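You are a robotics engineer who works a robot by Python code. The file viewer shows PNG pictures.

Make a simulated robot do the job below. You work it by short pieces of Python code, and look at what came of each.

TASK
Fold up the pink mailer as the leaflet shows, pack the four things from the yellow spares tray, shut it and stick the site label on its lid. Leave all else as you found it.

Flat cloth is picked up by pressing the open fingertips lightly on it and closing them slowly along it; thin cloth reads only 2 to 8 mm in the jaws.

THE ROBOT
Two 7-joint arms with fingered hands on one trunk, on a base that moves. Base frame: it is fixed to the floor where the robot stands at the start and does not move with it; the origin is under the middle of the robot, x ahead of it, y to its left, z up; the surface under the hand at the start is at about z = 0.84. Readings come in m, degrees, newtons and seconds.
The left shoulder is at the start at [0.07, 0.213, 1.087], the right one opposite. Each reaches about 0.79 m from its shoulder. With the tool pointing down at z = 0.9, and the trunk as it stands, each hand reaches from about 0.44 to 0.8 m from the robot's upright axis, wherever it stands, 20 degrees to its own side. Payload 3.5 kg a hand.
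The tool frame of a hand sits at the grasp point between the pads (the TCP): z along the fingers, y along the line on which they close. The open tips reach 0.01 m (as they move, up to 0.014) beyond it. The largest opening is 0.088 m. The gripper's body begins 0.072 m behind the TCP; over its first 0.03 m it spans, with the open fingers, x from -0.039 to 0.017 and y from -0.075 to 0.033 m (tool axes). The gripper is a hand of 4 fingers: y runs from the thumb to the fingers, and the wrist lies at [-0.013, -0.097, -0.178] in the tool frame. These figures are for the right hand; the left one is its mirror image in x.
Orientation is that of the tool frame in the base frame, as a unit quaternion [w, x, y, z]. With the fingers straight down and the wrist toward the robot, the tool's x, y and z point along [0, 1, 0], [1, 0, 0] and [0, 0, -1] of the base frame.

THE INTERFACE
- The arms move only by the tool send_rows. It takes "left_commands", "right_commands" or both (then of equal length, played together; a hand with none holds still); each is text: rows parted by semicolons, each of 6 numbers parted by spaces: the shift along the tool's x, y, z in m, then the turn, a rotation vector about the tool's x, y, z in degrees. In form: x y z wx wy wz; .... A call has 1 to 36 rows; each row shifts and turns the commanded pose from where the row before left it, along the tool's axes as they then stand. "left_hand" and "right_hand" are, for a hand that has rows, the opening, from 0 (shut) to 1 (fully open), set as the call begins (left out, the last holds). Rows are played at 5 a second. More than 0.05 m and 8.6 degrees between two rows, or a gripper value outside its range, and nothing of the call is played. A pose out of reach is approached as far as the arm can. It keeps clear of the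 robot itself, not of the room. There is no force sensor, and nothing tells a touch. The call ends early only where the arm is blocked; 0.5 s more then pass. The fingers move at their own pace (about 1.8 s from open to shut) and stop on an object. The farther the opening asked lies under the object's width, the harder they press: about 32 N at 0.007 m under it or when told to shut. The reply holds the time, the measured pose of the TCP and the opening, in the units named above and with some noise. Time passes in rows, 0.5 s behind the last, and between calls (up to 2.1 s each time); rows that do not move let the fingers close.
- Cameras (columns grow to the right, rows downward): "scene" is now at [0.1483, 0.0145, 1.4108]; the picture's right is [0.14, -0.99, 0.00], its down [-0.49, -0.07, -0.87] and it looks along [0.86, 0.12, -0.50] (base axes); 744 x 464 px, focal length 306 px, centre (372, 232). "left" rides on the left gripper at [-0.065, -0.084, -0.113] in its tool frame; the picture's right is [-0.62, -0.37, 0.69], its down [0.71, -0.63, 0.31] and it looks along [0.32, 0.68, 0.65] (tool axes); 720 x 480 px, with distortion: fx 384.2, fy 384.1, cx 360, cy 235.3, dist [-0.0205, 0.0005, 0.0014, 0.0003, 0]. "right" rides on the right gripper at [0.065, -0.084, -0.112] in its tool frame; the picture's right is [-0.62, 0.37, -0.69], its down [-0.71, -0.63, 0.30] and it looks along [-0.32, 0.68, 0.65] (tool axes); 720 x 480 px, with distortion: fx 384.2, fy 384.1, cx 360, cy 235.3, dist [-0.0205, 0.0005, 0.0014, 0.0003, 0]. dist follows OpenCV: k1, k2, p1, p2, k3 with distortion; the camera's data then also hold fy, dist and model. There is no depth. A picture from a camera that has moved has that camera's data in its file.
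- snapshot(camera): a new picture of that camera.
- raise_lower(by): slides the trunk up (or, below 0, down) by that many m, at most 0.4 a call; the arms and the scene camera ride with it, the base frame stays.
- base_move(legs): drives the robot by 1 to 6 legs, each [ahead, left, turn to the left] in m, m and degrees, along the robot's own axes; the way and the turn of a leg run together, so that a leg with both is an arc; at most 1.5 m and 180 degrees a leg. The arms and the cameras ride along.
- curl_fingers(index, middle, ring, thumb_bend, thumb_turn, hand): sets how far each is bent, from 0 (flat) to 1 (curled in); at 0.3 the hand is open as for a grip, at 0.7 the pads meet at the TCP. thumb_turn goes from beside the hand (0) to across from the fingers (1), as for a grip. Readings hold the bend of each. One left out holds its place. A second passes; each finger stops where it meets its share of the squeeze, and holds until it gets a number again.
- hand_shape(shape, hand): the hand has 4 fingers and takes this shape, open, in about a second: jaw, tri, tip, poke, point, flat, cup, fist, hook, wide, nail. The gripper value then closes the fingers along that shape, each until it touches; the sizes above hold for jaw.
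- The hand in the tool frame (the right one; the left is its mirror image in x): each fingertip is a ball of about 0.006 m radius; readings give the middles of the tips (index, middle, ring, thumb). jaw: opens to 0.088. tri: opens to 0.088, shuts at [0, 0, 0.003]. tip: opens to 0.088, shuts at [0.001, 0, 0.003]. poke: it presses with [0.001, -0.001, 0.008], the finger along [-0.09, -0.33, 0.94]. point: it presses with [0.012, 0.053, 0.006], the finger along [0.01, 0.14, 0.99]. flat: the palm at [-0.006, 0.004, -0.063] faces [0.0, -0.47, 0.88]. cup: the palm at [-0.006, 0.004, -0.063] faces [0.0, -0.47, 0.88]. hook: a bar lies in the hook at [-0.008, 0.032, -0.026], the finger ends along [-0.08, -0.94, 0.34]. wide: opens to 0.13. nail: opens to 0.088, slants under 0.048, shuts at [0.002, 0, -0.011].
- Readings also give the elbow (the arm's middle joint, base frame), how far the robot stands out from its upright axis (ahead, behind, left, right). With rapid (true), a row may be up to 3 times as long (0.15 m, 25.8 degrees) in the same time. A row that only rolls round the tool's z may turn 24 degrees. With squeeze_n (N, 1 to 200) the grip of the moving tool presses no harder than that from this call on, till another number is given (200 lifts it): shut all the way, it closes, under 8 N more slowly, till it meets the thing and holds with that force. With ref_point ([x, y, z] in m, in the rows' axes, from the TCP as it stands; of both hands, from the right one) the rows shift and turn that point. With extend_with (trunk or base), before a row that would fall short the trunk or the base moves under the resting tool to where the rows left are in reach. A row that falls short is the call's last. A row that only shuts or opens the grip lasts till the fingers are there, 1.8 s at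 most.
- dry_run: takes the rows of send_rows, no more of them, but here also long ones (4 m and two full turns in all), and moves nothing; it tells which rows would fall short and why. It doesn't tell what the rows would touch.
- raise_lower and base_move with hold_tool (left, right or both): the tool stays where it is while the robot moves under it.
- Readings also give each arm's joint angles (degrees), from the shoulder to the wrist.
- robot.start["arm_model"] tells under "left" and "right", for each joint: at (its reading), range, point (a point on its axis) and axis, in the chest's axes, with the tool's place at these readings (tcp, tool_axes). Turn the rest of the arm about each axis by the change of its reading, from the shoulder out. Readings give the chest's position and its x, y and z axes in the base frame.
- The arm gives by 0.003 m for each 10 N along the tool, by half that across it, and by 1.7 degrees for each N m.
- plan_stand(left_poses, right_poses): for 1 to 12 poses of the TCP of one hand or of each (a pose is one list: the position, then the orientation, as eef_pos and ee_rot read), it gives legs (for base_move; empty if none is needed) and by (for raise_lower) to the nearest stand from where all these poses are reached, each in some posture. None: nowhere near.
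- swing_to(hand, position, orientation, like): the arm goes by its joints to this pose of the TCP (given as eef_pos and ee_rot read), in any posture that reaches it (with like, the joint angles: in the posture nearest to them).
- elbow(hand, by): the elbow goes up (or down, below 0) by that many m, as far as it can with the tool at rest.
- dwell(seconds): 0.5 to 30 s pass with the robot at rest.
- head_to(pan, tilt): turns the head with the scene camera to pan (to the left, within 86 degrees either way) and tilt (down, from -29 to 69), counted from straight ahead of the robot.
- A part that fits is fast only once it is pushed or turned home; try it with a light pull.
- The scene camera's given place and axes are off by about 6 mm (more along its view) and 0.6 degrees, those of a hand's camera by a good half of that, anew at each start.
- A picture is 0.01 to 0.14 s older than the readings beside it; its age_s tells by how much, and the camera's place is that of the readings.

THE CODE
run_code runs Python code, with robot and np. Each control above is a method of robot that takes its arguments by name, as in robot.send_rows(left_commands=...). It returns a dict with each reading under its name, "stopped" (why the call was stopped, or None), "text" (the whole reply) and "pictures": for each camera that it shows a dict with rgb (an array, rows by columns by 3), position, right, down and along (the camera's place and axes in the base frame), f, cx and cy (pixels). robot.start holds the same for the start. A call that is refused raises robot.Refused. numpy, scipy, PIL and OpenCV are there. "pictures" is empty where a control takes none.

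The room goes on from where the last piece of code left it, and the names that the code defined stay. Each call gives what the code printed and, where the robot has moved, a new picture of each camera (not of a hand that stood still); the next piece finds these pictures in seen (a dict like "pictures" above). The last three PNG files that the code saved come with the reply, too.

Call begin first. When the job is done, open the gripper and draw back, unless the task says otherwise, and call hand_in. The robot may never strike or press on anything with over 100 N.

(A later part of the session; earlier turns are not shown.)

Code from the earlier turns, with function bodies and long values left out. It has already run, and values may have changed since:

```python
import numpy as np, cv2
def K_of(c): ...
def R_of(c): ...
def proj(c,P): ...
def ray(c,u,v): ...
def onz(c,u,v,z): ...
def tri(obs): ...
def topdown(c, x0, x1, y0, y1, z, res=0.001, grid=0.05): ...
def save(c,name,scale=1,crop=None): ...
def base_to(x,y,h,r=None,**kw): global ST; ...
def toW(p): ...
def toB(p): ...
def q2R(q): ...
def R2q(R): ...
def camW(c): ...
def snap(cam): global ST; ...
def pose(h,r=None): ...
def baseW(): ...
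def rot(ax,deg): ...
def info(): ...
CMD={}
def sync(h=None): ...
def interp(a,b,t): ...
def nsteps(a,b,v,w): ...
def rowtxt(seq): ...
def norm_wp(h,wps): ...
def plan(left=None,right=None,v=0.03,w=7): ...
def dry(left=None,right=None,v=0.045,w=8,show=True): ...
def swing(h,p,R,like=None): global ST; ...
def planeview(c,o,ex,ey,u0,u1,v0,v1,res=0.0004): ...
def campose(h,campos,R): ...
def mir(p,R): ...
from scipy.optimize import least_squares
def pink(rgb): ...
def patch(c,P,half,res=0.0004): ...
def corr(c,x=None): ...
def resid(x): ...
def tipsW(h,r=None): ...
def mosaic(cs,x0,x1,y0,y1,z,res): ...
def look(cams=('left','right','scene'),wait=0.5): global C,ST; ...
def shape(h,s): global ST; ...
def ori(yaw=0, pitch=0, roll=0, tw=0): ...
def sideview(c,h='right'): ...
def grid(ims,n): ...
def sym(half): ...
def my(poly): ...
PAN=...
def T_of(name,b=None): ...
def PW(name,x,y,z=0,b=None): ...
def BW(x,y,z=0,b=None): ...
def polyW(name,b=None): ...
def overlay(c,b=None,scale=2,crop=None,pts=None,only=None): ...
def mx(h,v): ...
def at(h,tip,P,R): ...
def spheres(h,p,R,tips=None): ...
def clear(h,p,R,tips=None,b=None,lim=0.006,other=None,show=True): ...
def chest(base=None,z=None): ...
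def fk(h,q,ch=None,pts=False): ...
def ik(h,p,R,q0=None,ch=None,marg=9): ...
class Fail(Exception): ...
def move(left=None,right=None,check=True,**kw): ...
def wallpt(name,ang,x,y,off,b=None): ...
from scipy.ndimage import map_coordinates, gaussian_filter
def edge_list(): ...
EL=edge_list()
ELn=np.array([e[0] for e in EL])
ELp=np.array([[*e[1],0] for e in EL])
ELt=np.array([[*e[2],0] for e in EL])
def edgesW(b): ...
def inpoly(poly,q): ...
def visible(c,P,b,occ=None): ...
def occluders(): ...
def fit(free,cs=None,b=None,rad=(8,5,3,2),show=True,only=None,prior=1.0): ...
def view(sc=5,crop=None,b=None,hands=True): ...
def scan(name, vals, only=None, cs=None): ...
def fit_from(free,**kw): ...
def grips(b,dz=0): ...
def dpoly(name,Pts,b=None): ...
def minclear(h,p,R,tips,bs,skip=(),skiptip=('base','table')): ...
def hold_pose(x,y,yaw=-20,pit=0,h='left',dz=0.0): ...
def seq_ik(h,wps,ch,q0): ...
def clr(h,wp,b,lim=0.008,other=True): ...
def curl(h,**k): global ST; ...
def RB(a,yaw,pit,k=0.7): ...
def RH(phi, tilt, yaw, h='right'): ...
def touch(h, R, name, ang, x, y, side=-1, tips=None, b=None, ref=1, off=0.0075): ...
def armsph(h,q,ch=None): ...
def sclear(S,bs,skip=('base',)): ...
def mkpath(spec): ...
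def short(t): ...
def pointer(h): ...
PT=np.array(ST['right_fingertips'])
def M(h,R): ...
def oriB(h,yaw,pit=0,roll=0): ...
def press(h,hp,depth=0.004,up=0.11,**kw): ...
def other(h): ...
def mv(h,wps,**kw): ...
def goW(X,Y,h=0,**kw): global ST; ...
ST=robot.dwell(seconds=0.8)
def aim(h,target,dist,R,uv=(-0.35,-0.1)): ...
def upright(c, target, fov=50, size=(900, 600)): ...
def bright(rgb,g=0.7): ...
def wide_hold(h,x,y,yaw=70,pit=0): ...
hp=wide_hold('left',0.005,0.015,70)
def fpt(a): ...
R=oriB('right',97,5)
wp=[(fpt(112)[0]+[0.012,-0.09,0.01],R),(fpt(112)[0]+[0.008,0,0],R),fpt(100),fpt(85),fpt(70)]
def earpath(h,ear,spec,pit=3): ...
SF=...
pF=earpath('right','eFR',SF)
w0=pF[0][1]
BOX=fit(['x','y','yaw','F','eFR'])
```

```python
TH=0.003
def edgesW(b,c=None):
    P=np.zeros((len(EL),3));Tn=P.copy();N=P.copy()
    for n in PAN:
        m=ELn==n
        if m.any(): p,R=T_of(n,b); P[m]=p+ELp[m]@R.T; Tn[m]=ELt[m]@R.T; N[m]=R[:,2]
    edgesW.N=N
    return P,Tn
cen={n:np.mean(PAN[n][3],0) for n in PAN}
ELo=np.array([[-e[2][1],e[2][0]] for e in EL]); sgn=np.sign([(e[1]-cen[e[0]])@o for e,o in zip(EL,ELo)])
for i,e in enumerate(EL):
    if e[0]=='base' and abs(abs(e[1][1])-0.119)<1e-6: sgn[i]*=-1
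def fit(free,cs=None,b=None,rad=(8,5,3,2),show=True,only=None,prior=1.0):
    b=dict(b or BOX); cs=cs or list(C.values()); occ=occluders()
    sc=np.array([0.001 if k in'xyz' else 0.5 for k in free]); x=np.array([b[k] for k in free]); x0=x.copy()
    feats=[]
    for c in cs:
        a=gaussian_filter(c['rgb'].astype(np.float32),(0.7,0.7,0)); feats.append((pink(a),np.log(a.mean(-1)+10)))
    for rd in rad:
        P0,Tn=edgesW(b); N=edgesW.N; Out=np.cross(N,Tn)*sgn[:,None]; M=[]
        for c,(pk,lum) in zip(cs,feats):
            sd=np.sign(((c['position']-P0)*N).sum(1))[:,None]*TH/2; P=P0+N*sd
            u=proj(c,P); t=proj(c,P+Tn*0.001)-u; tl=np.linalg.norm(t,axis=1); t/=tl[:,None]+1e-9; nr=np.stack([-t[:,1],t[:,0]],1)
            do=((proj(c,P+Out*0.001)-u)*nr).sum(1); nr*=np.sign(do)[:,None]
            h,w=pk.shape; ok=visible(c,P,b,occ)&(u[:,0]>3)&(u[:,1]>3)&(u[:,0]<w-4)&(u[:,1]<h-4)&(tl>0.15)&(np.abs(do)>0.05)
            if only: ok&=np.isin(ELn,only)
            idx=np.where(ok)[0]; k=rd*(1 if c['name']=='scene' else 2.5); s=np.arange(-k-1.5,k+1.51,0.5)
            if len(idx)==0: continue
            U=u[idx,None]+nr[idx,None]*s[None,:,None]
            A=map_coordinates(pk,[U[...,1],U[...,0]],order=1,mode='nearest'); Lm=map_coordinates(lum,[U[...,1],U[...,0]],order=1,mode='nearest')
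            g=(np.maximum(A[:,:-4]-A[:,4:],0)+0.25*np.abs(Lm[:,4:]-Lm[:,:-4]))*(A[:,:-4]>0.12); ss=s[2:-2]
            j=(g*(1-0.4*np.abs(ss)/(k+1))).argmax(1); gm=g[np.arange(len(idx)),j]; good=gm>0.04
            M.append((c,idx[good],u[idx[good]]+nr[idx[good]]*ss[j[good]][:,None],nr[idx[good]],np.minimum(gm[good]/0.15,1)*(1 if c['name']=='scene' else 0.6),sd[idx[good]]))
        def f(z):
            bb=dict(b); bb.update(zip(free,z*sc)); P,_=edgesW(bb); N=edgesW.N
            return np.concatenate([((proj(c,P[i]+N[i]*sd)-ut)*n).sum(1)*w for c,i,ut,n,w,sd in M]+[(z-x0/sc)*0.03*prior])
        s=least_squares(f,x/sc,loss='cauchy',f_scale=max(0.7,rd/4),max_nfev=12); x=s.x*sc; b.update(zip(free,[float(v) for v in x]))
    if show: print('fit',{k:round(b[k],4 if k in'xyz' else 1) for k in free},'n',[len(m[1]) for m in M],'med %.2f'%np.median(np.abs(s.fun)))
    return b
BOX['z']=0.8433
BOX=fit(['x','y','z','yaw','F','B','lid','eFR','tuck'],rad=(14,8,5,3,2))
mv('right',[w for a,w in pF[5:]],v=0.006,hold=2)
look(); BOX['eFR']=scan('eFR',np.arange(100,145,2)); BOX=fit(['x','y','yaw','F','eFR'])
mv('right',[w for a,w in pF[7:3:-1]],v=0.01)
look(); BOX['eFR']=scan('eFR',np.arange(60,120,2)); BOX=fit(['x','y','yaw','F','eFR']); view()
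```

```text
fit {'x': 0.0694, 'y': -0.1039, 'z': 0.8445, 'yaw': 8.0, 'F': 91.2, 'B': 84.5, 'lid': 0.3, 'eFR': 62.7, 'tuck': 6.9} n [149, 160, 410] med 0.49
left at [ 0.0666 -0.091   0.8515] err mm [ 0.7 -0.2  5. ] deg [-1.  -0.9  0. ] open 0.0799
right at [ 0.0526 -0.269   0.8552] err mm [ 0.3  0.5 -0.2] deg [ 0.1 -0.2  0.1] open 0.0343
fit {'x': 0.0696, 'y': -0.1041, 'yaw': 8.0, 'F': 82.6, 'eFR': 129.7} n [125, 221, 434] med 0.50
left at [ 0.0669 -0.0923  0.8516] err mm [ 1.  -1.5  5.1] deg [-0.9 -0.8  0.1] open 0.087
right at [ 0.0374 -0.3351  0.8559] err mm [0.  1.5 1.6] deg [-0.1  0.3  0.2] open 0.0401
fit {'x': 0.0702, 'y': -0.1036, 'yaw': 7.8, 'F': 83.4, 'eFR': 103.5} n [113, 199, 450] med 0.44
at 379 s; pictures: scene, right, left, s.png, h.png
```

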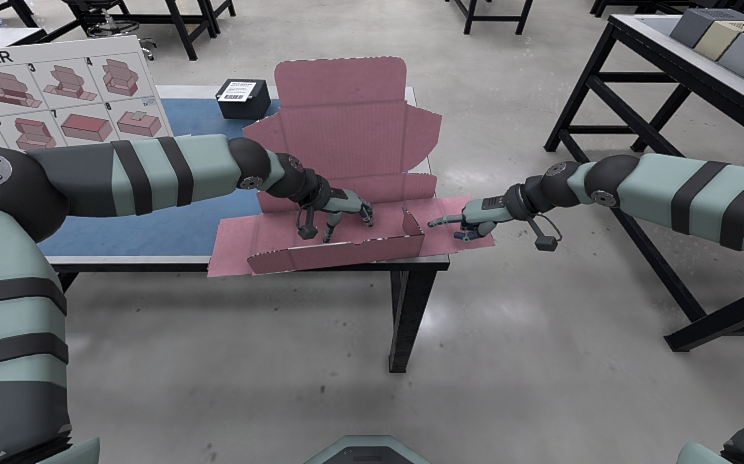

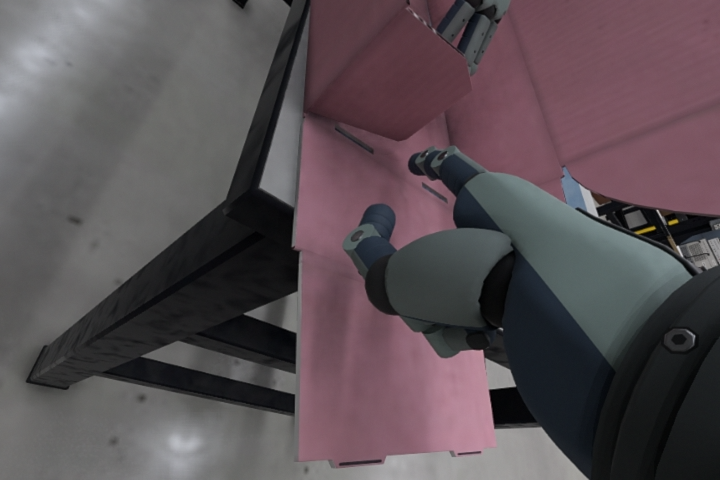

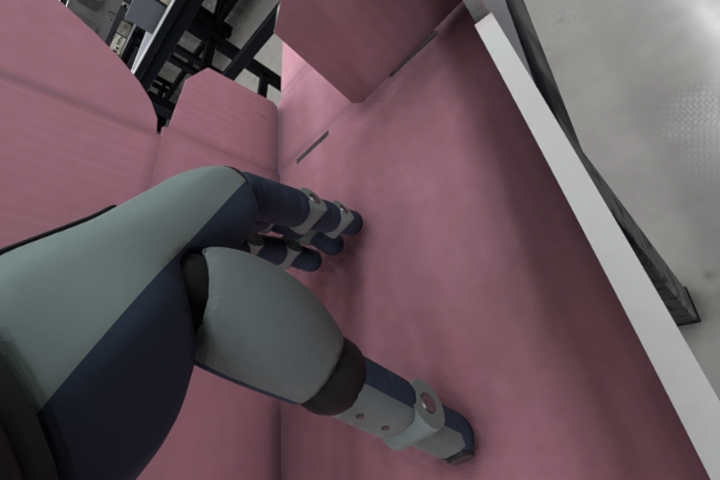

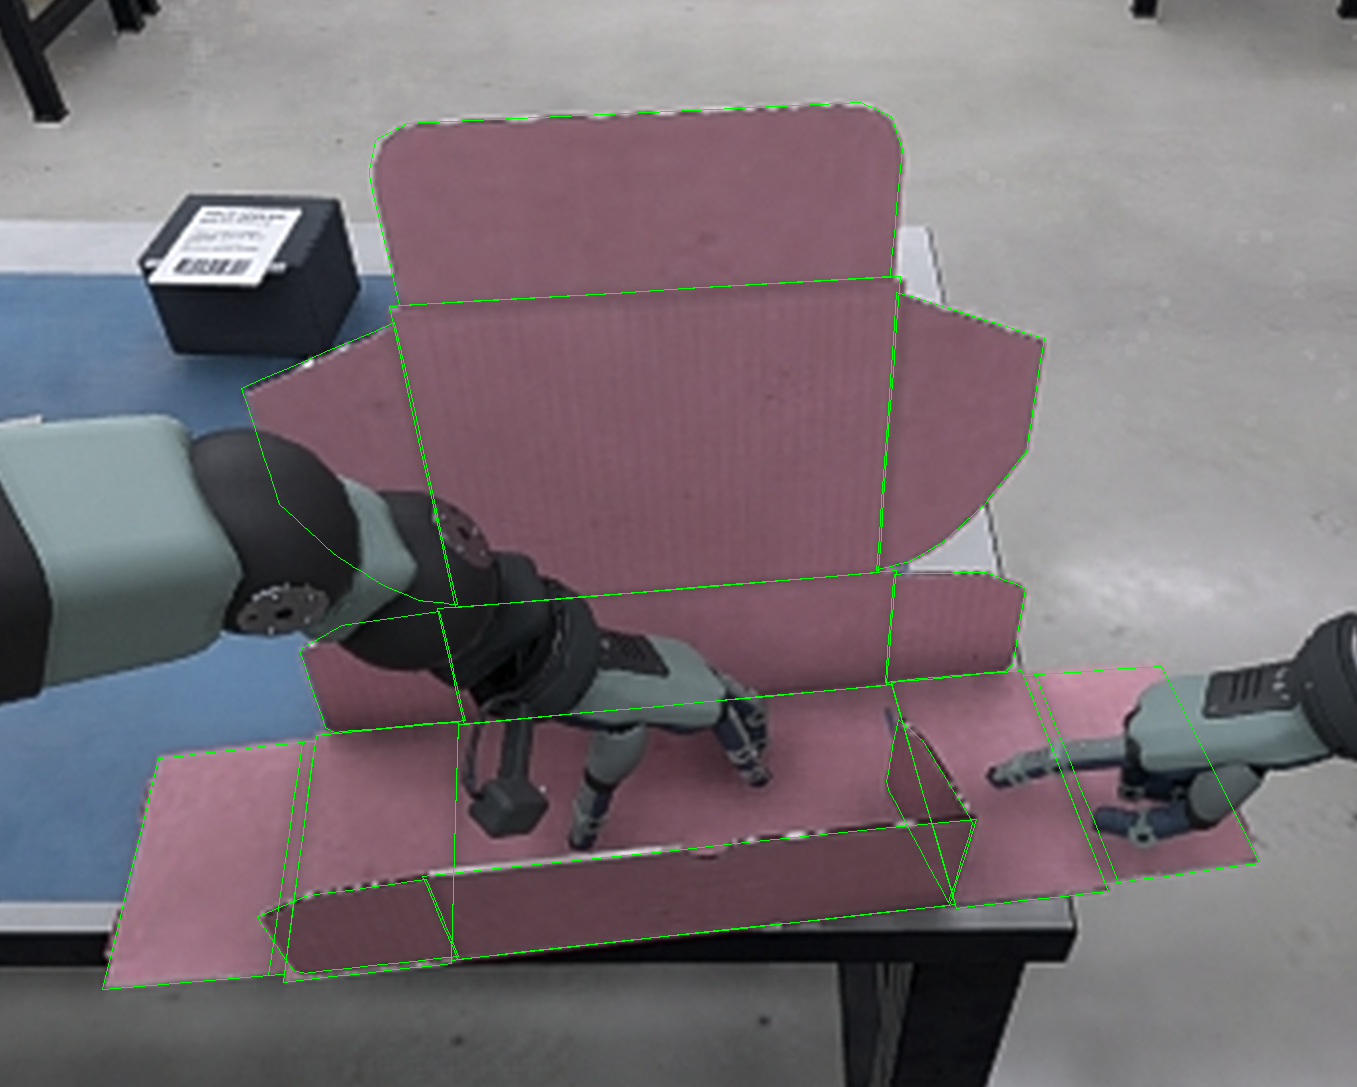

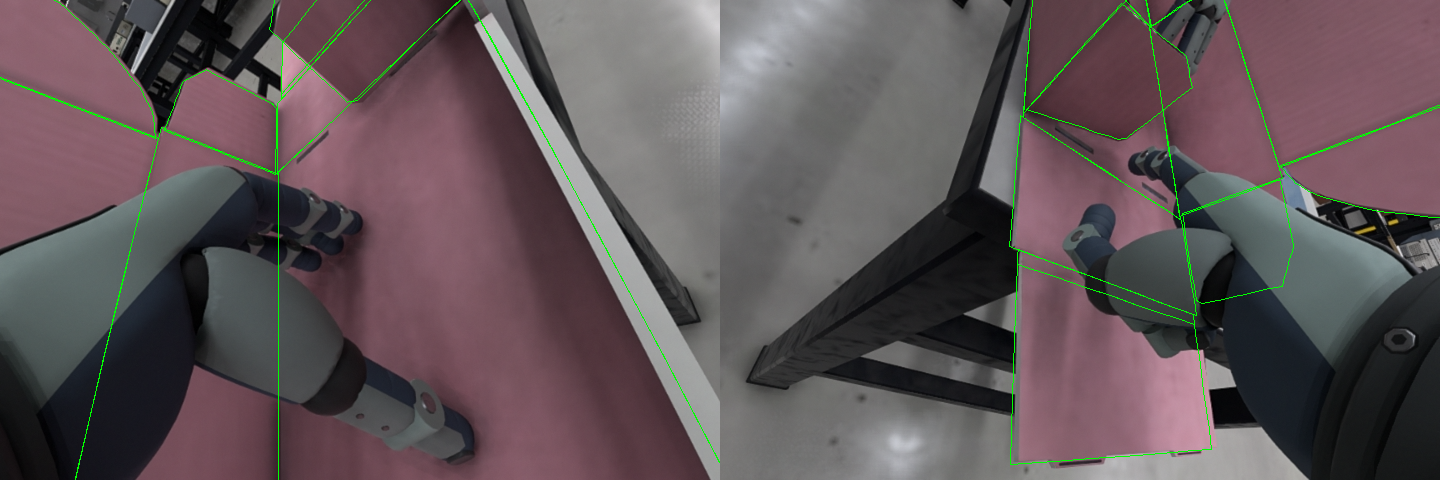

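```python
SB=[(-14,0.063,0.02,84),(0,0.062,0.02,84),(20,0.06,0.021,82),(40,0.058,0.023,80),(60,0.057,0.025,78),(80,0.057,0.026,76),(100,0.057,0.026,76),(112,0.057,0.026,76),(122,0.057,0.026,78)]
pB=earpath('right','eBR',SB); w0=pB[0][1]
print([clr('right',w,{**BOX,'eBR':max(a,0)},0.004) for a,w in pB])
ap=[(CMD['right'][0]+[0.02,-0.075,0.01],None),(w0[0]+[0.003,-0.045,0.008],w0[1]),w0]
print([clr('right',interp((ap[0][0],CMD['right'][1]),ap[1],t),BOX,0.008) for t in(0,.3,.6,.8,1)])
print(short(dry(right=ap+[w for a,w in pB],show=False)['text']))
```

```text
[{}, {'f0/eBR': -2}, {'f0/eBR': 0}, {'f0/eBR': -1}, {'f0/eBR': -1}, {'f0/eBR': -2}, {'f0/eBR': -2}, {'f0/eBR': -2}, {'f0/eBR': -1}]
[{}, {}, {}, {}, {}]
right hand would fall short: row 5, 6 (row 5: the arm is stretched; short by 0.012 m and 2.0 degrees; another posture of the arm reaches the last pose; with extend_with t
at 379 s; pictures: scene
```

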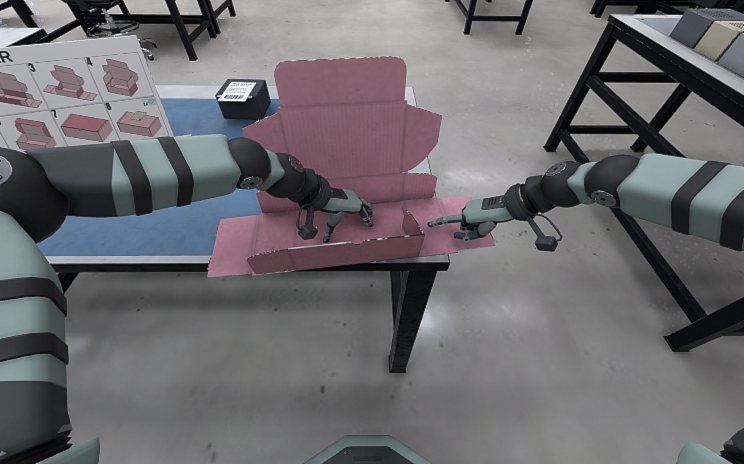

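```python
move(left=(CMD['left'][0]+[-0.03,0,0.10],None),right=(CMD['right'][0]+[-0.04,-0.08,0.04],None),v=0.02) if False else None
move(left=(CMD['left'][0]+[0,0,0.10],None),right=(CMD['right'][0]+[0,-0.09,0.04],None),v=0.02)
move(left=(CMD['left'][0]+[-0.06,0,0.0],None),right=(CMD['right'][0]+[-0.03,0,0.0],None))
goW(-0.415,-0.135)
def hold(h,x=0.005,y=0.015,yaw=70,op=0.9):
    hp=wide_hold(h,x,y,yaw); k='lh' if h=='left' else 'rh'
    move(**{h:(hp[0]+[0,0,0.10],hp[1]),k:op},quiet=True)
    move(**{h:(hp[0]+[0,0,0.012],hp[1])},v=0.02,quiet=True); move(**{h:(hp[0]+[0,0,-0.006],hp[1])},v=0.005)
hold('left',0.01,0.015)
ap=[(w0[0]+[0.003,-0.06,0.012],w0[1]),w0]
print(short(dry(right=ap+[w for a,w in pB],show=False)['text']))
mv('right',ap,v=0.02)
mv('right',[w for a,w in pB[1:]],v=0.006,hold=2)
look(); BOX['eBR']=scan('eBR',np.arange(90,145,2)); BOX=fit(['x','y','yaw','B','lid','eBR'])
mv('right',[w for a,w in pB[7:3:-1]],v=0.01)
look(); BOX['eBR']=scan('eBR',np.arange(60,120,2)); BOX=fit(['x','y','yaw','F','B','lid','eFR','eBR']); view()
```

```text
left at [ 0.0672 -0.0916  0.9479] err mm [ 1.3 -0.8  1.4] deg [-0.1 -0.2  0.2] open 0.0869
right at [ 0.0374 -0.4241  0.8956] err mm [-0.   2.5  1.3] deg [0.1 0.3 0.2] open 0.0401
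left at [ 0.0053 -0.0895  0.9469] err mm [-0.6  1.3  0.4] deg [-0.2 -0.3  0.3] open 0.0869
right at [ 0.0076 -0.4239  0.896 ] err mm [0.2 2.7 1.7] deg [-0.1  0.3  0.1] open 0.0401
base None [0.6426, 0.977, -97.3]
baseW [-0.4128 -0.1339  0.4   ]
left at [ 0.0741 -0.0903  0.851 ] err mm [ 0.4 -0.6  4. ] deg [-0.6 -0.7 -0. ] open 0.0791
every row is in reach
left at [ 0.0746 -0.0907  0.8514] err mm [ 0.9 -1.   4.4] deg [-0.4 -0.6  0.1] open 0.0793
right at [ 0.2065 -0.3432  0.8422] err mm [-3.2 -0.4 -0.8] deg [ 0.1 -0.2 -0.4] open 0.0401
left at [ 0.0743 -0.0906  0.8515] err mm [ 0.6 -0.9  4.5] deg [-0.6 -0.6 -0.2] open 0.0785
right at [ 0.1142 -0.2719  0.8558] err mm [-2.3  0.2 -0.4] deg [ 0.  -0.1 -0.4] open 0.0456
fit {'x': 0.0697, 'y': -0.1039, 'yaw': 7.8, 'B': 75.6, 'lid': 0.0, 'eBR': 117.4} n [144, 104, 446] med 0.49
left at [ 0.0754 -0.0903  0.8515] err mm [ 1.7 -0.6  4.5] deg [-0.7 -0.8  0.1] open 0.0801
right at [ 0.128  -0.3285  0.854 ] err mm [-3.6  0.9 -0.5] deg [-0.1 -0.3 -0.1] open 0.0403
fit {'x': 0.0727, 'y': -0.105, 'yaw': 9.4, 'F': 84.8, 'B': 75.3, 'lid': 0.7, 'eFR': 104.1, 'eBR': 87.3} n [150, 165, 459] med 0.50
at 402 s; pictures: scene, right, left, s.png, h.png
```

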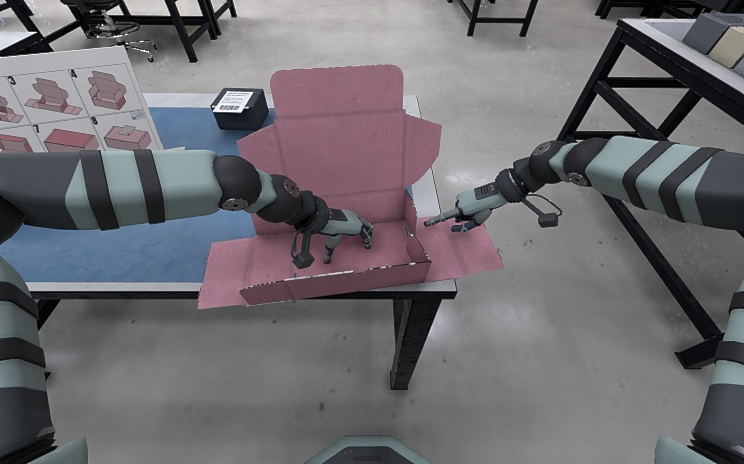

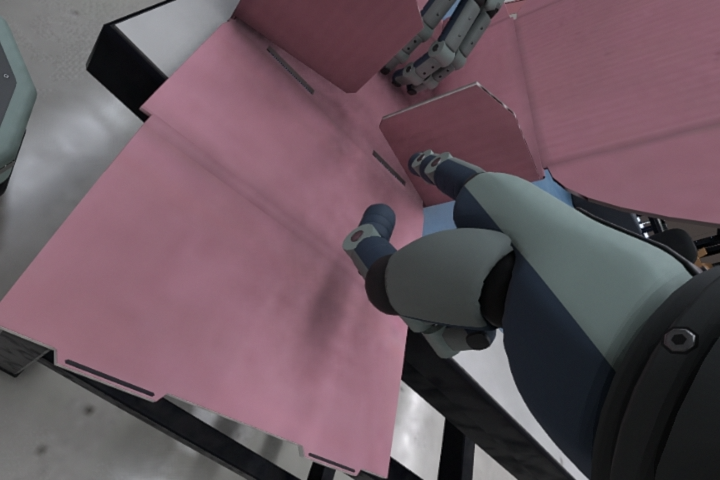

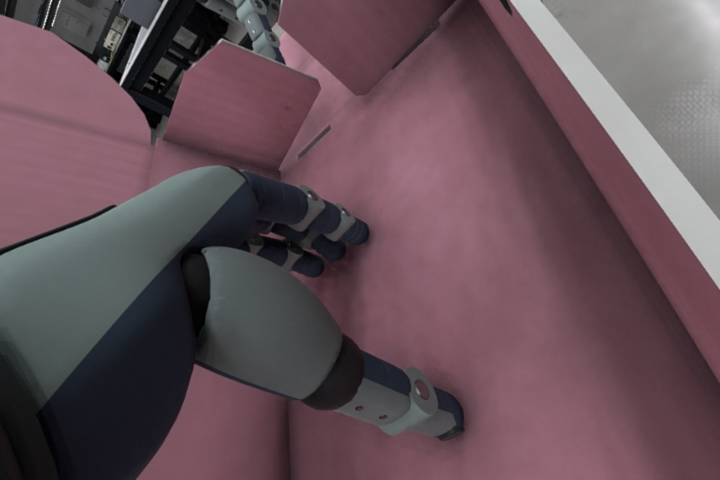

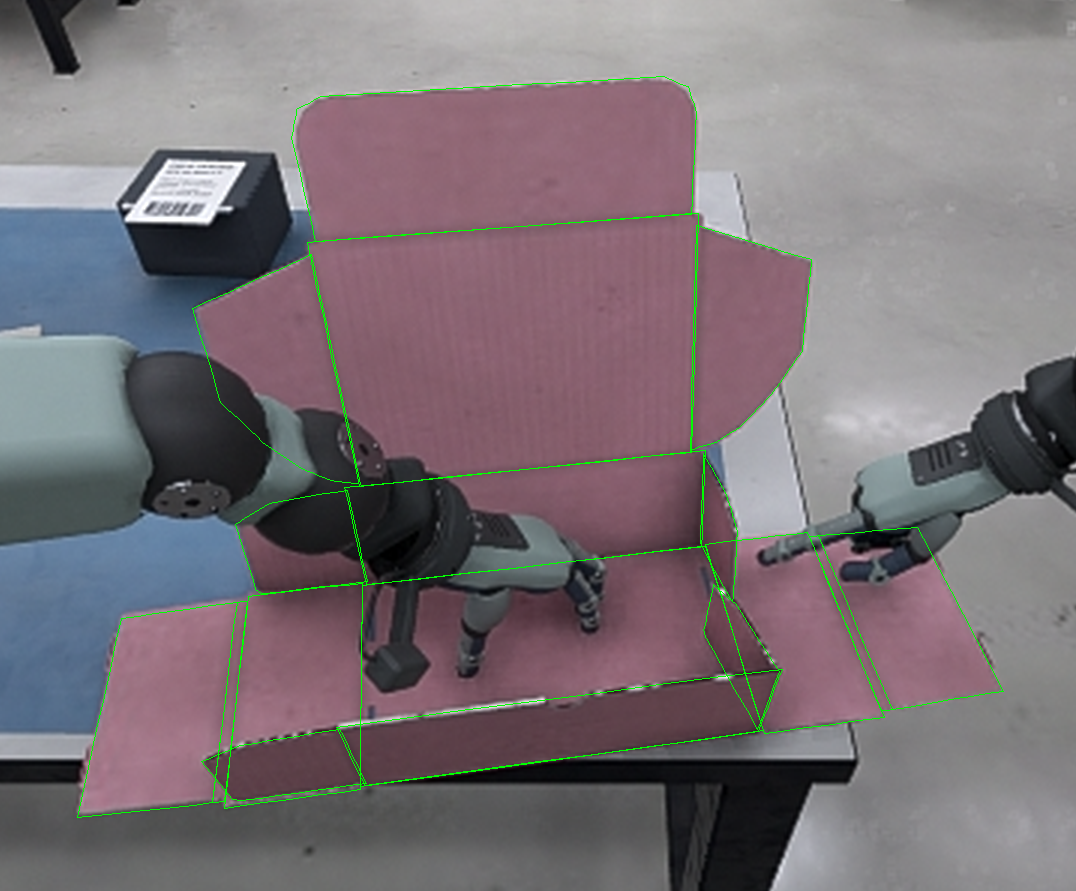

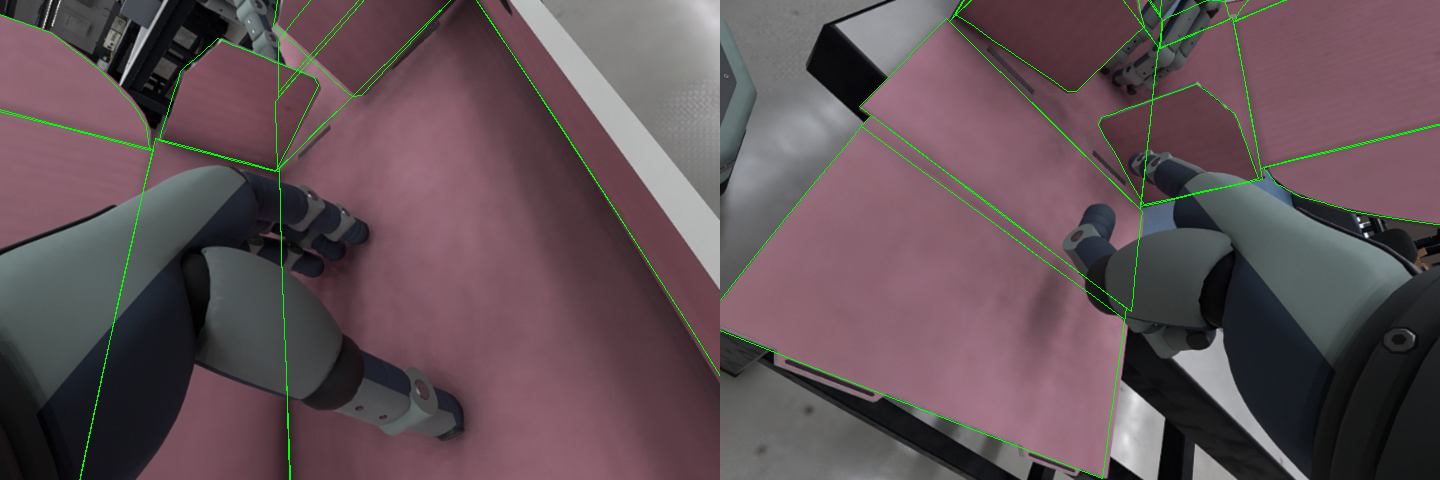

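```python
R=oriB('right',75,-28)
def ept(a): return at('right',PT[0],wallpt('eFR',a,-0.0785-0.046,-0.1195-0.056,0.008),R)
w0=ept(120); wp=[(w0[0]+[0,0,0.06],R),w0,ept(104),ept(90),ept(72)]
print([clr('right',w,{**BOX,'eFR':a},0.006) for w,a in zip(wp,(104,104,104,90,72))])
pre=[(CMD['right'][0]+[-0.04,-0.04,0.06],None),(w0[0]+[0,-0.06,0.08],R)]
print(short(dry(right=pre+wp,show=False)['text']))
mv('right',pre+wp[:1]); mv('right',wp[1],v=0.012); mv('right',wp[2:],v=0.006,hold=1); mv('right',wp[3:0:-1],v=0.01); mv('right',wp[0],v=0.02)
look(); BOX['eFR']=scan('eFR',np.arange(70,120,2)); BOX=fit(['x','y','yaw','F','B','lid','eFR','eBR']); view()
```

```text
[{}, {'thumb/eFR': 6}, {'f0/eFR': 3}, {'f0/eFR': 4}, {'f0/eFR': 5}]
every row is in reach
left at [ 0.0752 -0.0901  0.8514] err mm [ 1.5 -0.5  4.4] deg [-0.5 -0.7 -0.1] open 0.0788
right at [ 0.0493 -0.2704  0.9749] err mm [-2.3  0.6 -2.5] deg [-0.   0.1 -0.4] open 0.0403
left at [ 0.075  -0.0901  0.8514] err mm [ 1.4 -0.4  4.4] deg [-0.6 -0.6 -0. ] open 0.0796
right at [ 0.0485 -0.2706  0.918 ] err mm [-3.1  0.4  0.6] deg [-0.  -0.1 -0.4] open 0.0403
left at [ 0.075  -0.09    0.8515] err mm [ 1.3 -0.3  4.5] deg [-0.7 -0.7 -0. ] open 0.0806
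right at [ 0.0668 -0.313   0.9193] err mm [-3.1  0.3  0.9] deg [ 0.   0.  -0.4] open 0.0422
left at [ 0.0748 -0.0899  0.8514] err mm [ 1.1 -0.2  4.4] deg [-0.5 -0.7 -0. ] open 0.0801
right at [ 0.049  -0.2711  0.9163] err mm [-2.6 -0.  -1.1] deg [ 0.   0.  -0.4] open 0.0397
left at [ 0.0738 -0.0896  0.8517] err mm [0.1 0.1 4.7] deg [-0.5 -0.7 -0. ] open 0.0801
right at [ 0.0492 -0.2693  0.9759] err mm [-2.4  1.7 -1.5] deg [ 0.   0.  -0.4] open 0.0397
fit {'x': 0.0719, 'y': -0.104, 'yaw': 9.1, 'F': 86.4, 'B': 76.8, 'lid': -2.1, 'eFR': 90.5, 'eBR': 88.8} n [147, 195, 432] med 0.57
at 413 s; pictures: scene, right, s.png, h.png
```

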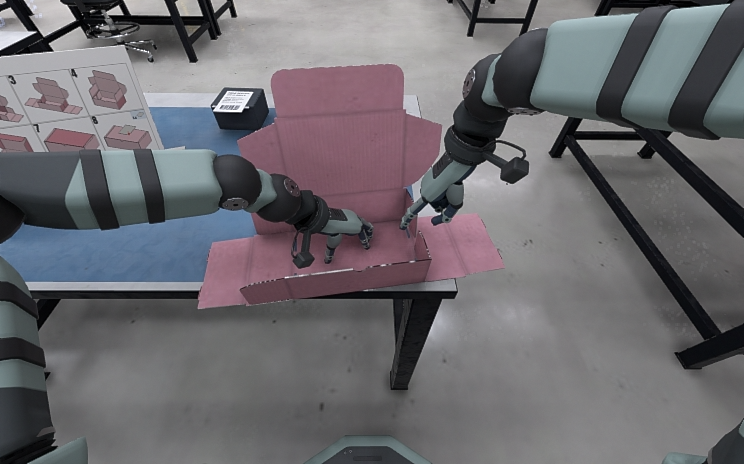

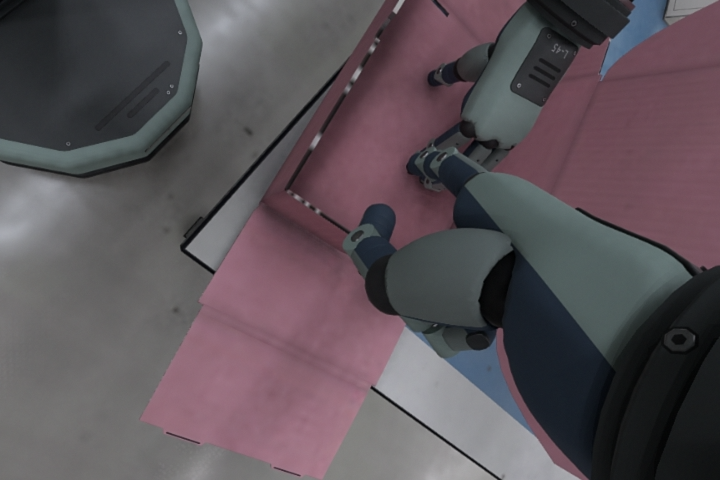

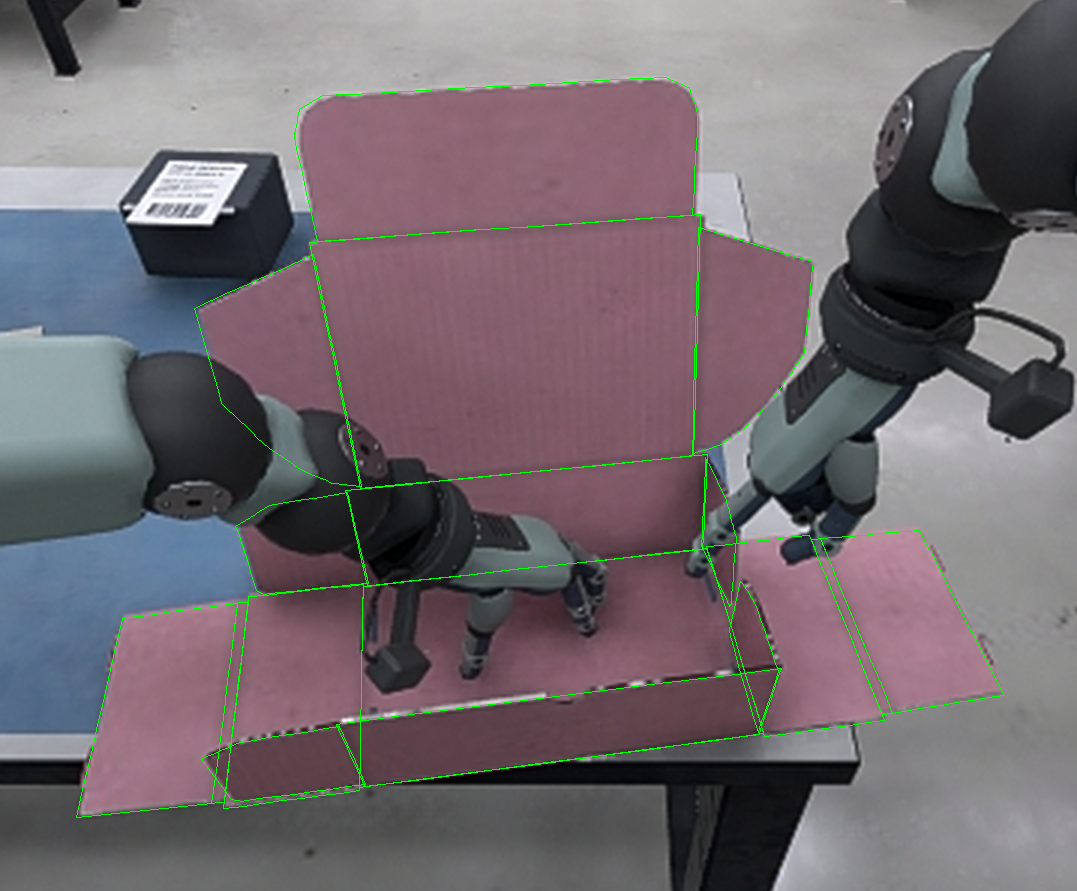

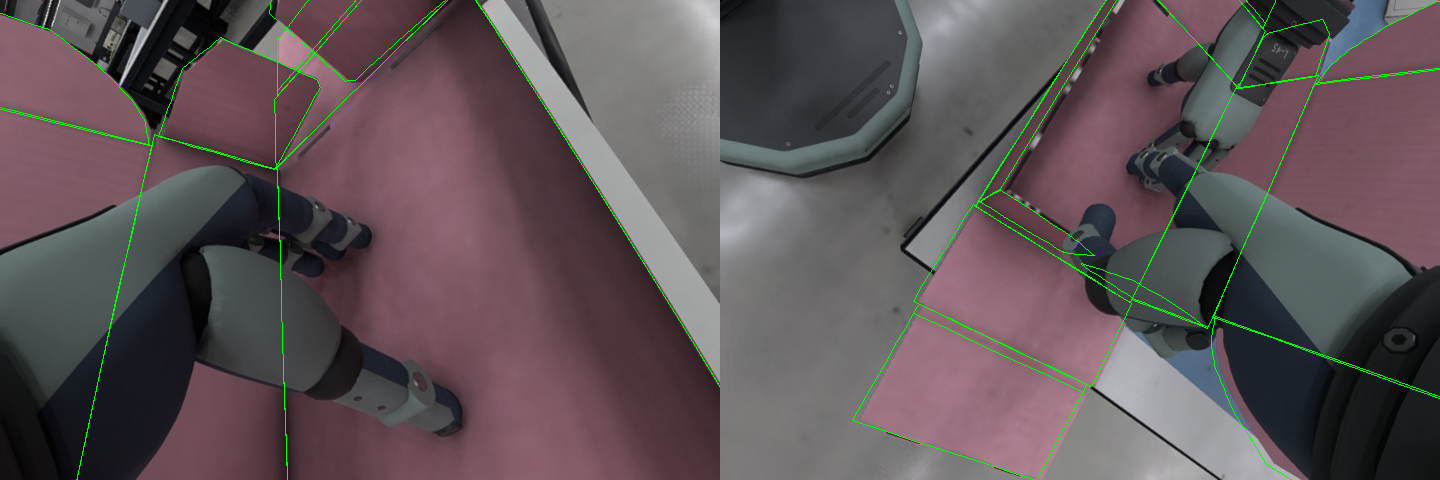

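```python
move(left=[(CMD['left'][0]+[0,0,0.11],None),(BW(-0.06,0.22,0.15),oriB('left',55,5))],right=[(None,None),(BW(-0.06,-0.2,0.16),oriB('right',60,0))])
shape('right','jaw'); pointer('left')
def goB(x,y,h=0): p=BW(x,y); goW(p[0],p[1],BOX['yaw']+h)
goB(-0.515,0.0)
look(); BOX=fit(['x','y','yaw','F','B','lid','eFR','eBR'])
hold('right',0.01,-0.015)
SF=[(-18,0.062,0.019,56),(0,0.061,0.019,56),(20,0.06,0.021,56),(40,0.058,0.023,57),(60,0.057,0.025,60),(80,0.057,0.026,65),(100,0.057,0.026,70),(112,0.057,0.026,74),(123,0.057,0.026,78)]
pF=earpath('left','eFL',SF); w0=pF[0][1]
ap=[(w0[0]+[0.02,0.05,0.08],w0[1]),(w0[0]+[0,0.02,0.03],w0[1]),w0]
print([clr('left',w,{**BOX,'eFL':max(a,0)},0.004) for a,w in pF])
print(short(dry(left=ap+[w for a,w in pF],show=False)['text'])); info()
```

```text
left at [-0.0231  0.1071  0.9924] err mm [-0.8  3.4 -2.1] deg [ 0.  -0.1 -0.1] open 0.0795
right at [ 0.0392 -0.3113  1.0043] err mm [-5.2 -0.2 -0.2] deg [-0.3 -0.2 -0.1] open 0.0397
[[-0.0069, 0.0557, -0.0004], [0.0083, -0.0069, -0.0477], [0.0208, -0.008, -0.0519], [-0.0165, 0.0262, -0.0213]] [0.25, 1.0, 1.0, 1.0, 0.86]
base None [0.5951, 1.0094, -88.6]
baseW [-0.4385 -0.1853  9.1   ]
fit {'x': 0.0723, 'y': -0.104, 'yaw': 9.4, 'F': 87.0, 'B': 74.5, 'lid': 1.0, 'eFR': 90.9, 'eBR': 88.1} n [348, 460, 586] med 0.50
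right at [ 0.0818 -0.1161  0.8521] err mm [2.1 0.2 5.1] deg [ 0.6 -0.4 -0.1] open 0.0778
[{}, {}, {'f0/oL': -1, 'f0/sL': 0}, {'f0/oL': 2}, {}, {}, {}, {}, {}]
every row is in reach
t 429.9 base [-0.4385 -0.1853  9.1   ] chest z 1.0479 stopped None
left [-0.0896  0.1114  0.9934] x [0.6 0.8 0. ] y [ 0.79 -0.6   0.09] z [ 0.07 -0.05 -1.  ] open 0.0222 fingers J [155.7, 76.6, 58.4, 128.9, 62.2, -23.9, -70.8] elb [-0.4   0.33  1.13]
right [ 0.0818 -0.1161  0.8521] x [-0.98  0.19 -0.01] y [0.19 0.98 0.01] z [ 0.01  0.01 -1.  ] open 0.0778 jaw J [123.2, 17.9, 41.2, 94.4, 10.0, -20.4, -70.0] elb [-0.08 -0.41  1.18]
at 430 s; pictures: scene, right, left
```

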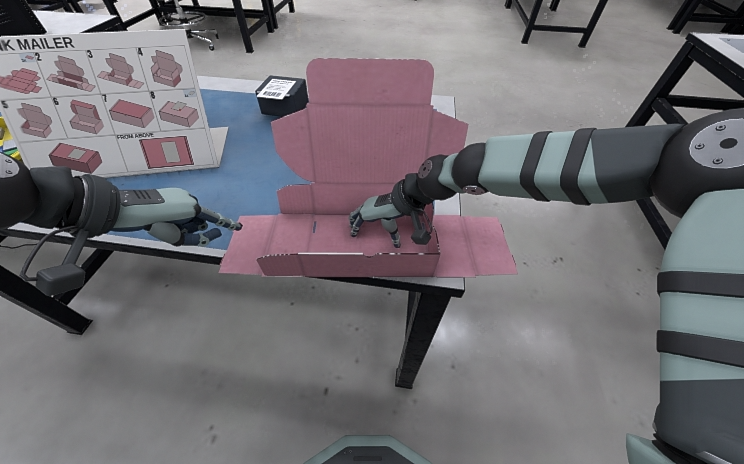

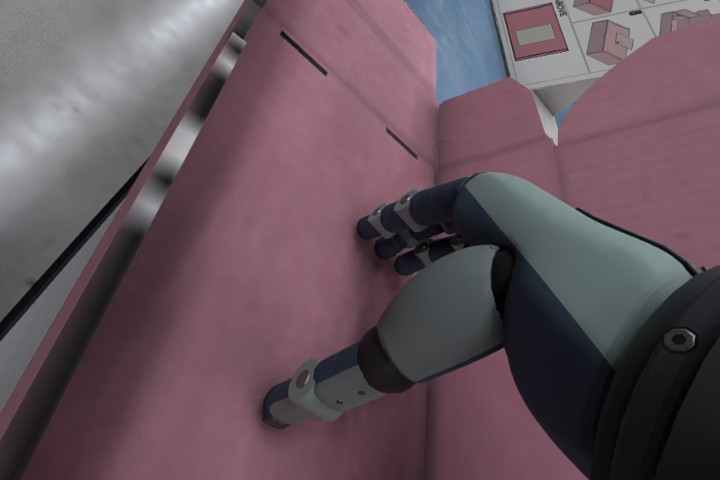

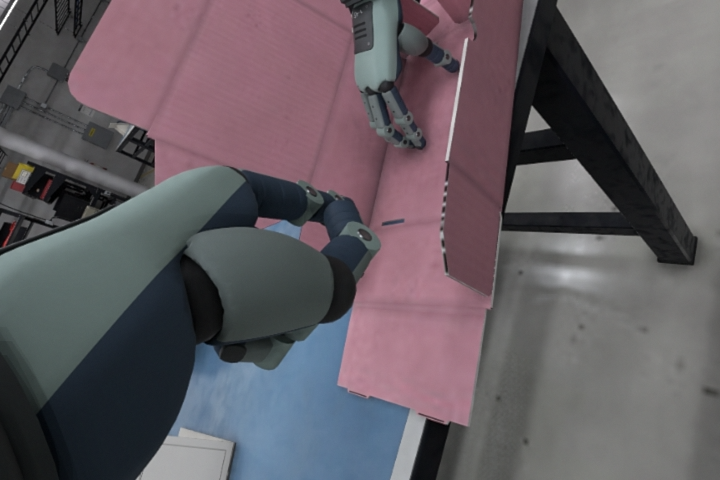

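```python
move(left=(None,None),squeeze_n=200); curl('left',index=0)
assert ST['left_fingertips'][0][1]>0.074
print([clr('left',w,{**BOX,'eFL':max(a,0)},0.004) for a,w in pF])
mv('left',ap)
mv('left',[w for a,w in pF[1:5]],v=0.005)
look(); BOX['eFL']=scan('eFL',np.arange(10,80,2)); BOX=fit(['x','y','yaw','F','eFL'])
assert BOX['eFL']>45
mv('left',[w for a,w in pF[5:]],v=0.006,hold=2)
look(); BOX['eFL']=scan('eFL',np.arange(90,145,2)); BOX=fit(['x','y','yaw','F','eFL'])
mv('left',[w for a,w in pF[7:3:-1]],v=0.01)
look(); BOX['eFL']=scan('eFL',np.arange(60,120,2)); BOX=fit(['x','y','yaw','F','eFL']); view()
```

```text
left at [-0.0877  0.1108  0.993 ] err mm [-0.1  0.5  0.4] deg [-0.  -0.1  0. ] open 0.0334
[[-0.0102, 0.0802, -0.0184], [0.0083, -0.0069, -0.0477], [0.0208, -0.008, -0.0519], [-0.0165, 0.0262, -0.0213]] [0.0, 1.0, 1.0, 1.0, 0.86]
[{}, {'f0/eFL': -1}, {'f0/eFL': -1}, {'f0/eFL': -2}, {'f0/eFL': -2}, {'f0/eFL': -1}, {'f0/eFL': -1}, {'f0/eFL': -1}, {'f0/eFL': 0}]
left at [-0.1045  0.1144  0.8439] err mm [ 1.9 -0.8  1.1] deg [ 0.1 -0.   0.2] open 0.0391
right at [ 0.0816 -0.1164  0.8522] err mm [ 2.  -0.1  5.2] deg [ 0.8 -0.3  0.1] open 0.0788
left at [-0.0275  0.1098  0.8529] err mm [0.2 0.7 0.2] deg [-0.2  0.2  0. ] open 0.0454
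right at [ 0.0816 -0.1165  0.8522] err mm [ 2.  -0.2  5.2] deg [ 0.8 -0.3  0.1] open 0.0762
fit {'x': 0.0721, 'y': -0.1042, 'yaw': 9.3, 'F': 92.1, 'eFL': 67.3} n [114, 189, 406] med 0.50
left at [0.0129 0.0599 0.8548] err mm [ 1.8 -0.7  0.8] deg [-0.2  0.1  0.2] open 0.0381
right at [ 0.0819 -0.1163  0.8523] err mm [2.2 0.  5.3] deg [ 0.6 -0.4  0.2] open 0.0769
fit {'x': 0.0727, 'y': -0.1042, 'yaw': 9.2, 'F': 83.7, 'eFL': 114.6} n [154, 166, 422] med 0.45
left at [-0.0277  0.1074  0.8538] err mm [-0.1 -1.7  1.1] deg [-0.1 -0.1 -0.1] open 0.0408
right at [ 0.0818 -0.1161  0.8524] err mm [2.1 0.2 5.4] deg [ 0.8 -0.5  0.1] open 0.0761
fit {'x': 0.0725, 'y': -0.1046, 'yaw': 9.3, 'F': 85.2, 'eFL': 90.4} n [135, 170, 440] med 0.45
at 449 s; pictures: scene, left, s.png, h.png
```

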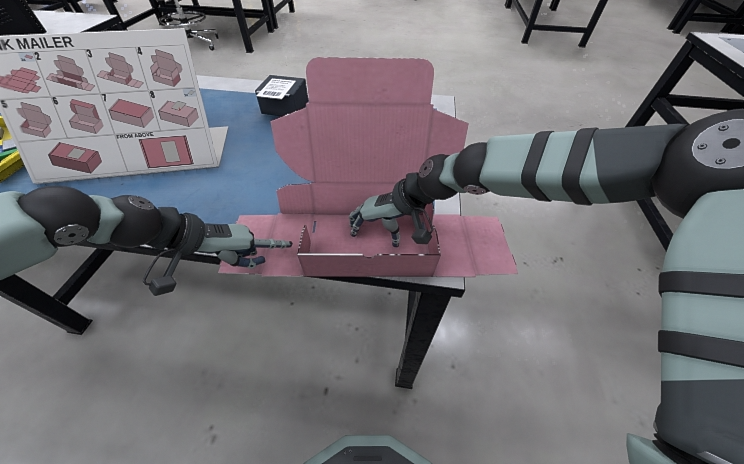

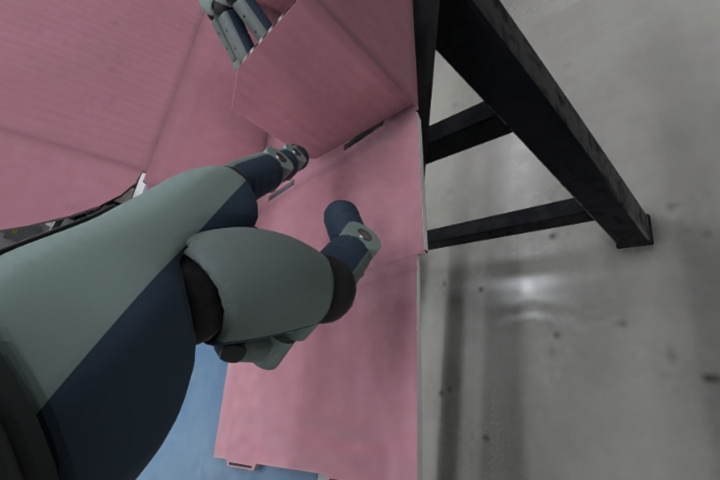

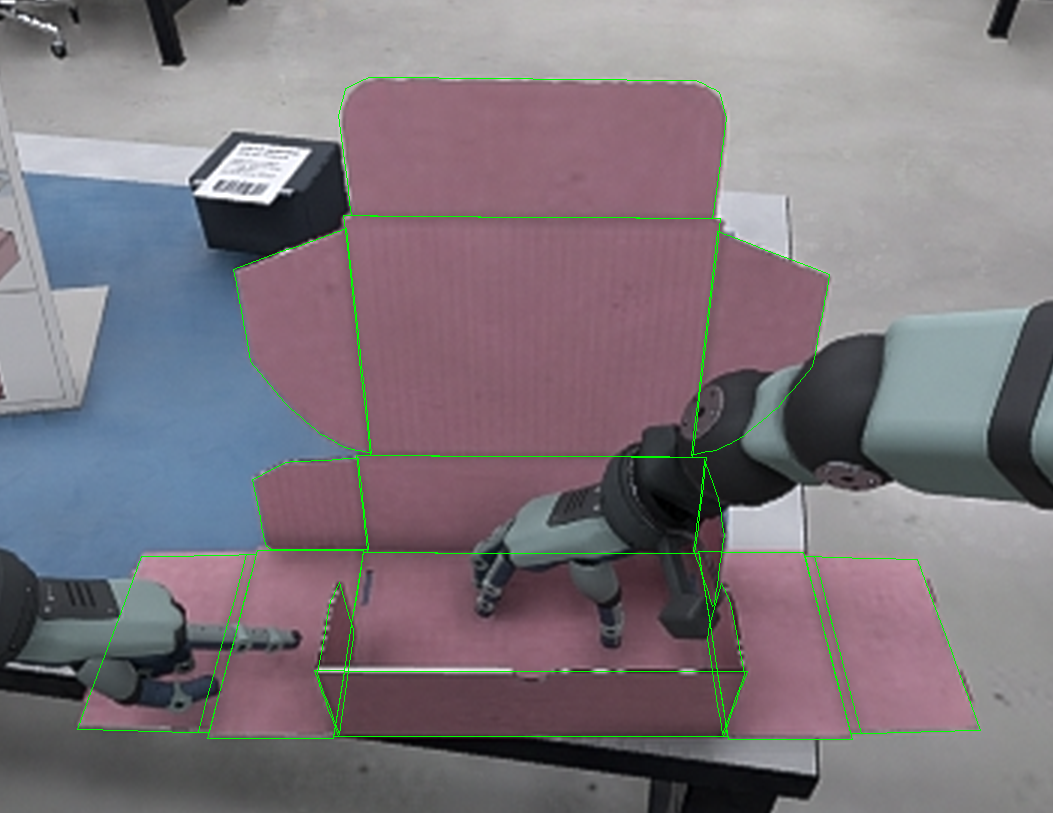

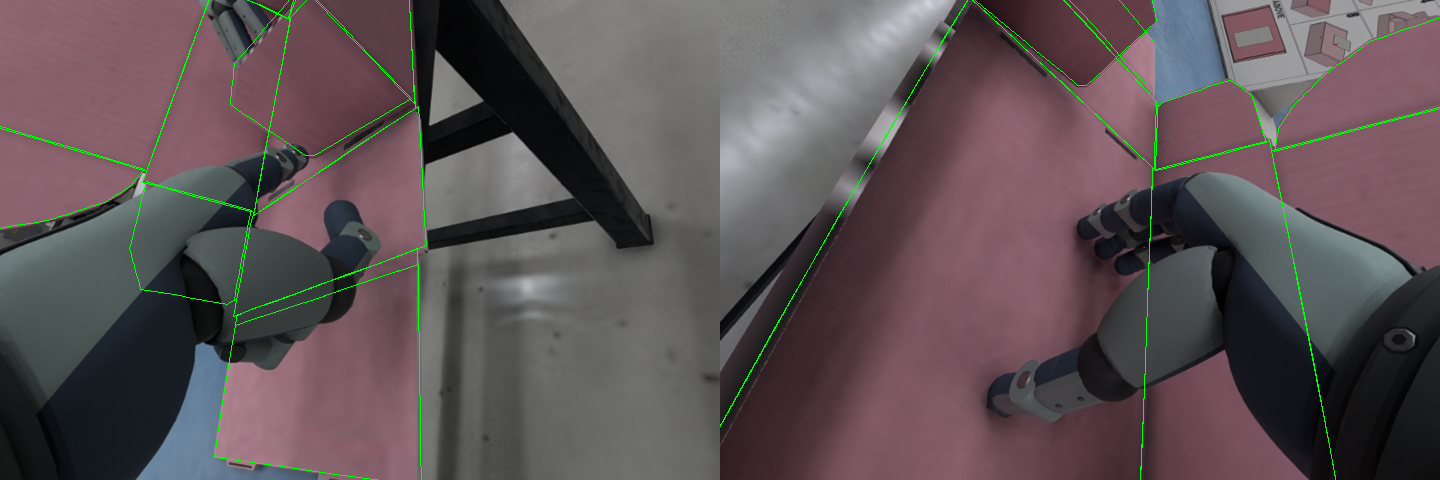

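```python
SB=[(-14,0.063,0.021,82),(0,0.062,0.021,82),(20,0.06,0.021,82),(40,0.058,0.023,80),(60,0.057,0.025,78),(80,0.057,0.026,76),(100,0.057,0.026,76),(112,0.057,0.026,76),(124,0.057,0.026,78)]
pB=earpath('left','eBL',SB); w0=pB[0][1]
ap=[(BW(0,0.27,0.03)+ (CMD['left'][0]-tipsW('left')[0]),None),(w0[0]+[-0.005,0.05,0.012],w0[1]),w0]
print([clr('left',w,{**BOX,'eBL':max(a,0)},0.004) for a,w in pB])
print(short(dry(left=ap+[w for a,w in pB],show=False)['text']))
mv('left',ap,v=0.025)
mv('left',[w for a,w in pB[1:]],v=0.006,hold=2)
look(); BOX['eBL']=scan('eBL',np.arange(90,145,2)); BOX=fit(['x','y','yaw','B','lid','eBL'])
mv('left',[w for a,w in pB[7:3:-1]],v=0.01)
look(); BOX['eBL']=scan('eBL',np.arange(60,120,2)); BOX=fit(['x','y','yaw','F','B','lid','eFL','eBL']); view()
```

```text
[{}, {'f0/eBL': -7}, {'f0/eBL': -2}, {'f0/eBL': -2}, {'f0/eBL': -3}, {'f0/eBL': -3}, {'f0/eBL': -3}, {'f0/eBL': -3}, {'f0/eBL': -2}]
every row is in reach
left at [0.1365 0.1638 0.8392] err mm [ 0.9 -1.5 -0.2] deg [-0.  -0.2  0.1] open 0.0408
right at [ 0.0817 -0.1164  0.8524] err mm [ 2.1 -0.1  5.4] deg [ 0.9 -0.4  0.1] open 0.0745
left at [0.0751 0.0673 0.8643] err mm [ 0.9 -2.1  0.2] deg [-0.2 -0.4 -0.1] open 0.0464
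right at [ 0.0821 -0.1161  0.8522] err mm [2.4 0.1 5.2] deg [ 0.7 -0.4  0.1] open 0.0726
fit {'x': 0.0726, 'y': -0.1047, 'yaw': 9.4, 'B': 69.3, 'lid': 14.3, 'eBL': 119.9} n [112, 140, 386] med 0.51
left at [0.0701 0.1303 0.8628] err mm [-0.1  0.1  1.3] deg [-1.  -0.6 -0.2] open 0.0363
right at [ 0.0811 -0.1141  0.8506] err mm [1.4 2.2 3.6] deg [ 0.8 -0.5 -0.1] open 0.0779
fit {'x': 0.0738, 'y': -0.1037, 'yaw': 9.2, 'F': 84.4, 'B': 53.9, 'lid': 29.0, 'eFL': 91.4, 'eBL': 80.6} n [167, 169, 418] med 0.50
at 466 s; pictures: scene, right, left, s.png, h.png
```

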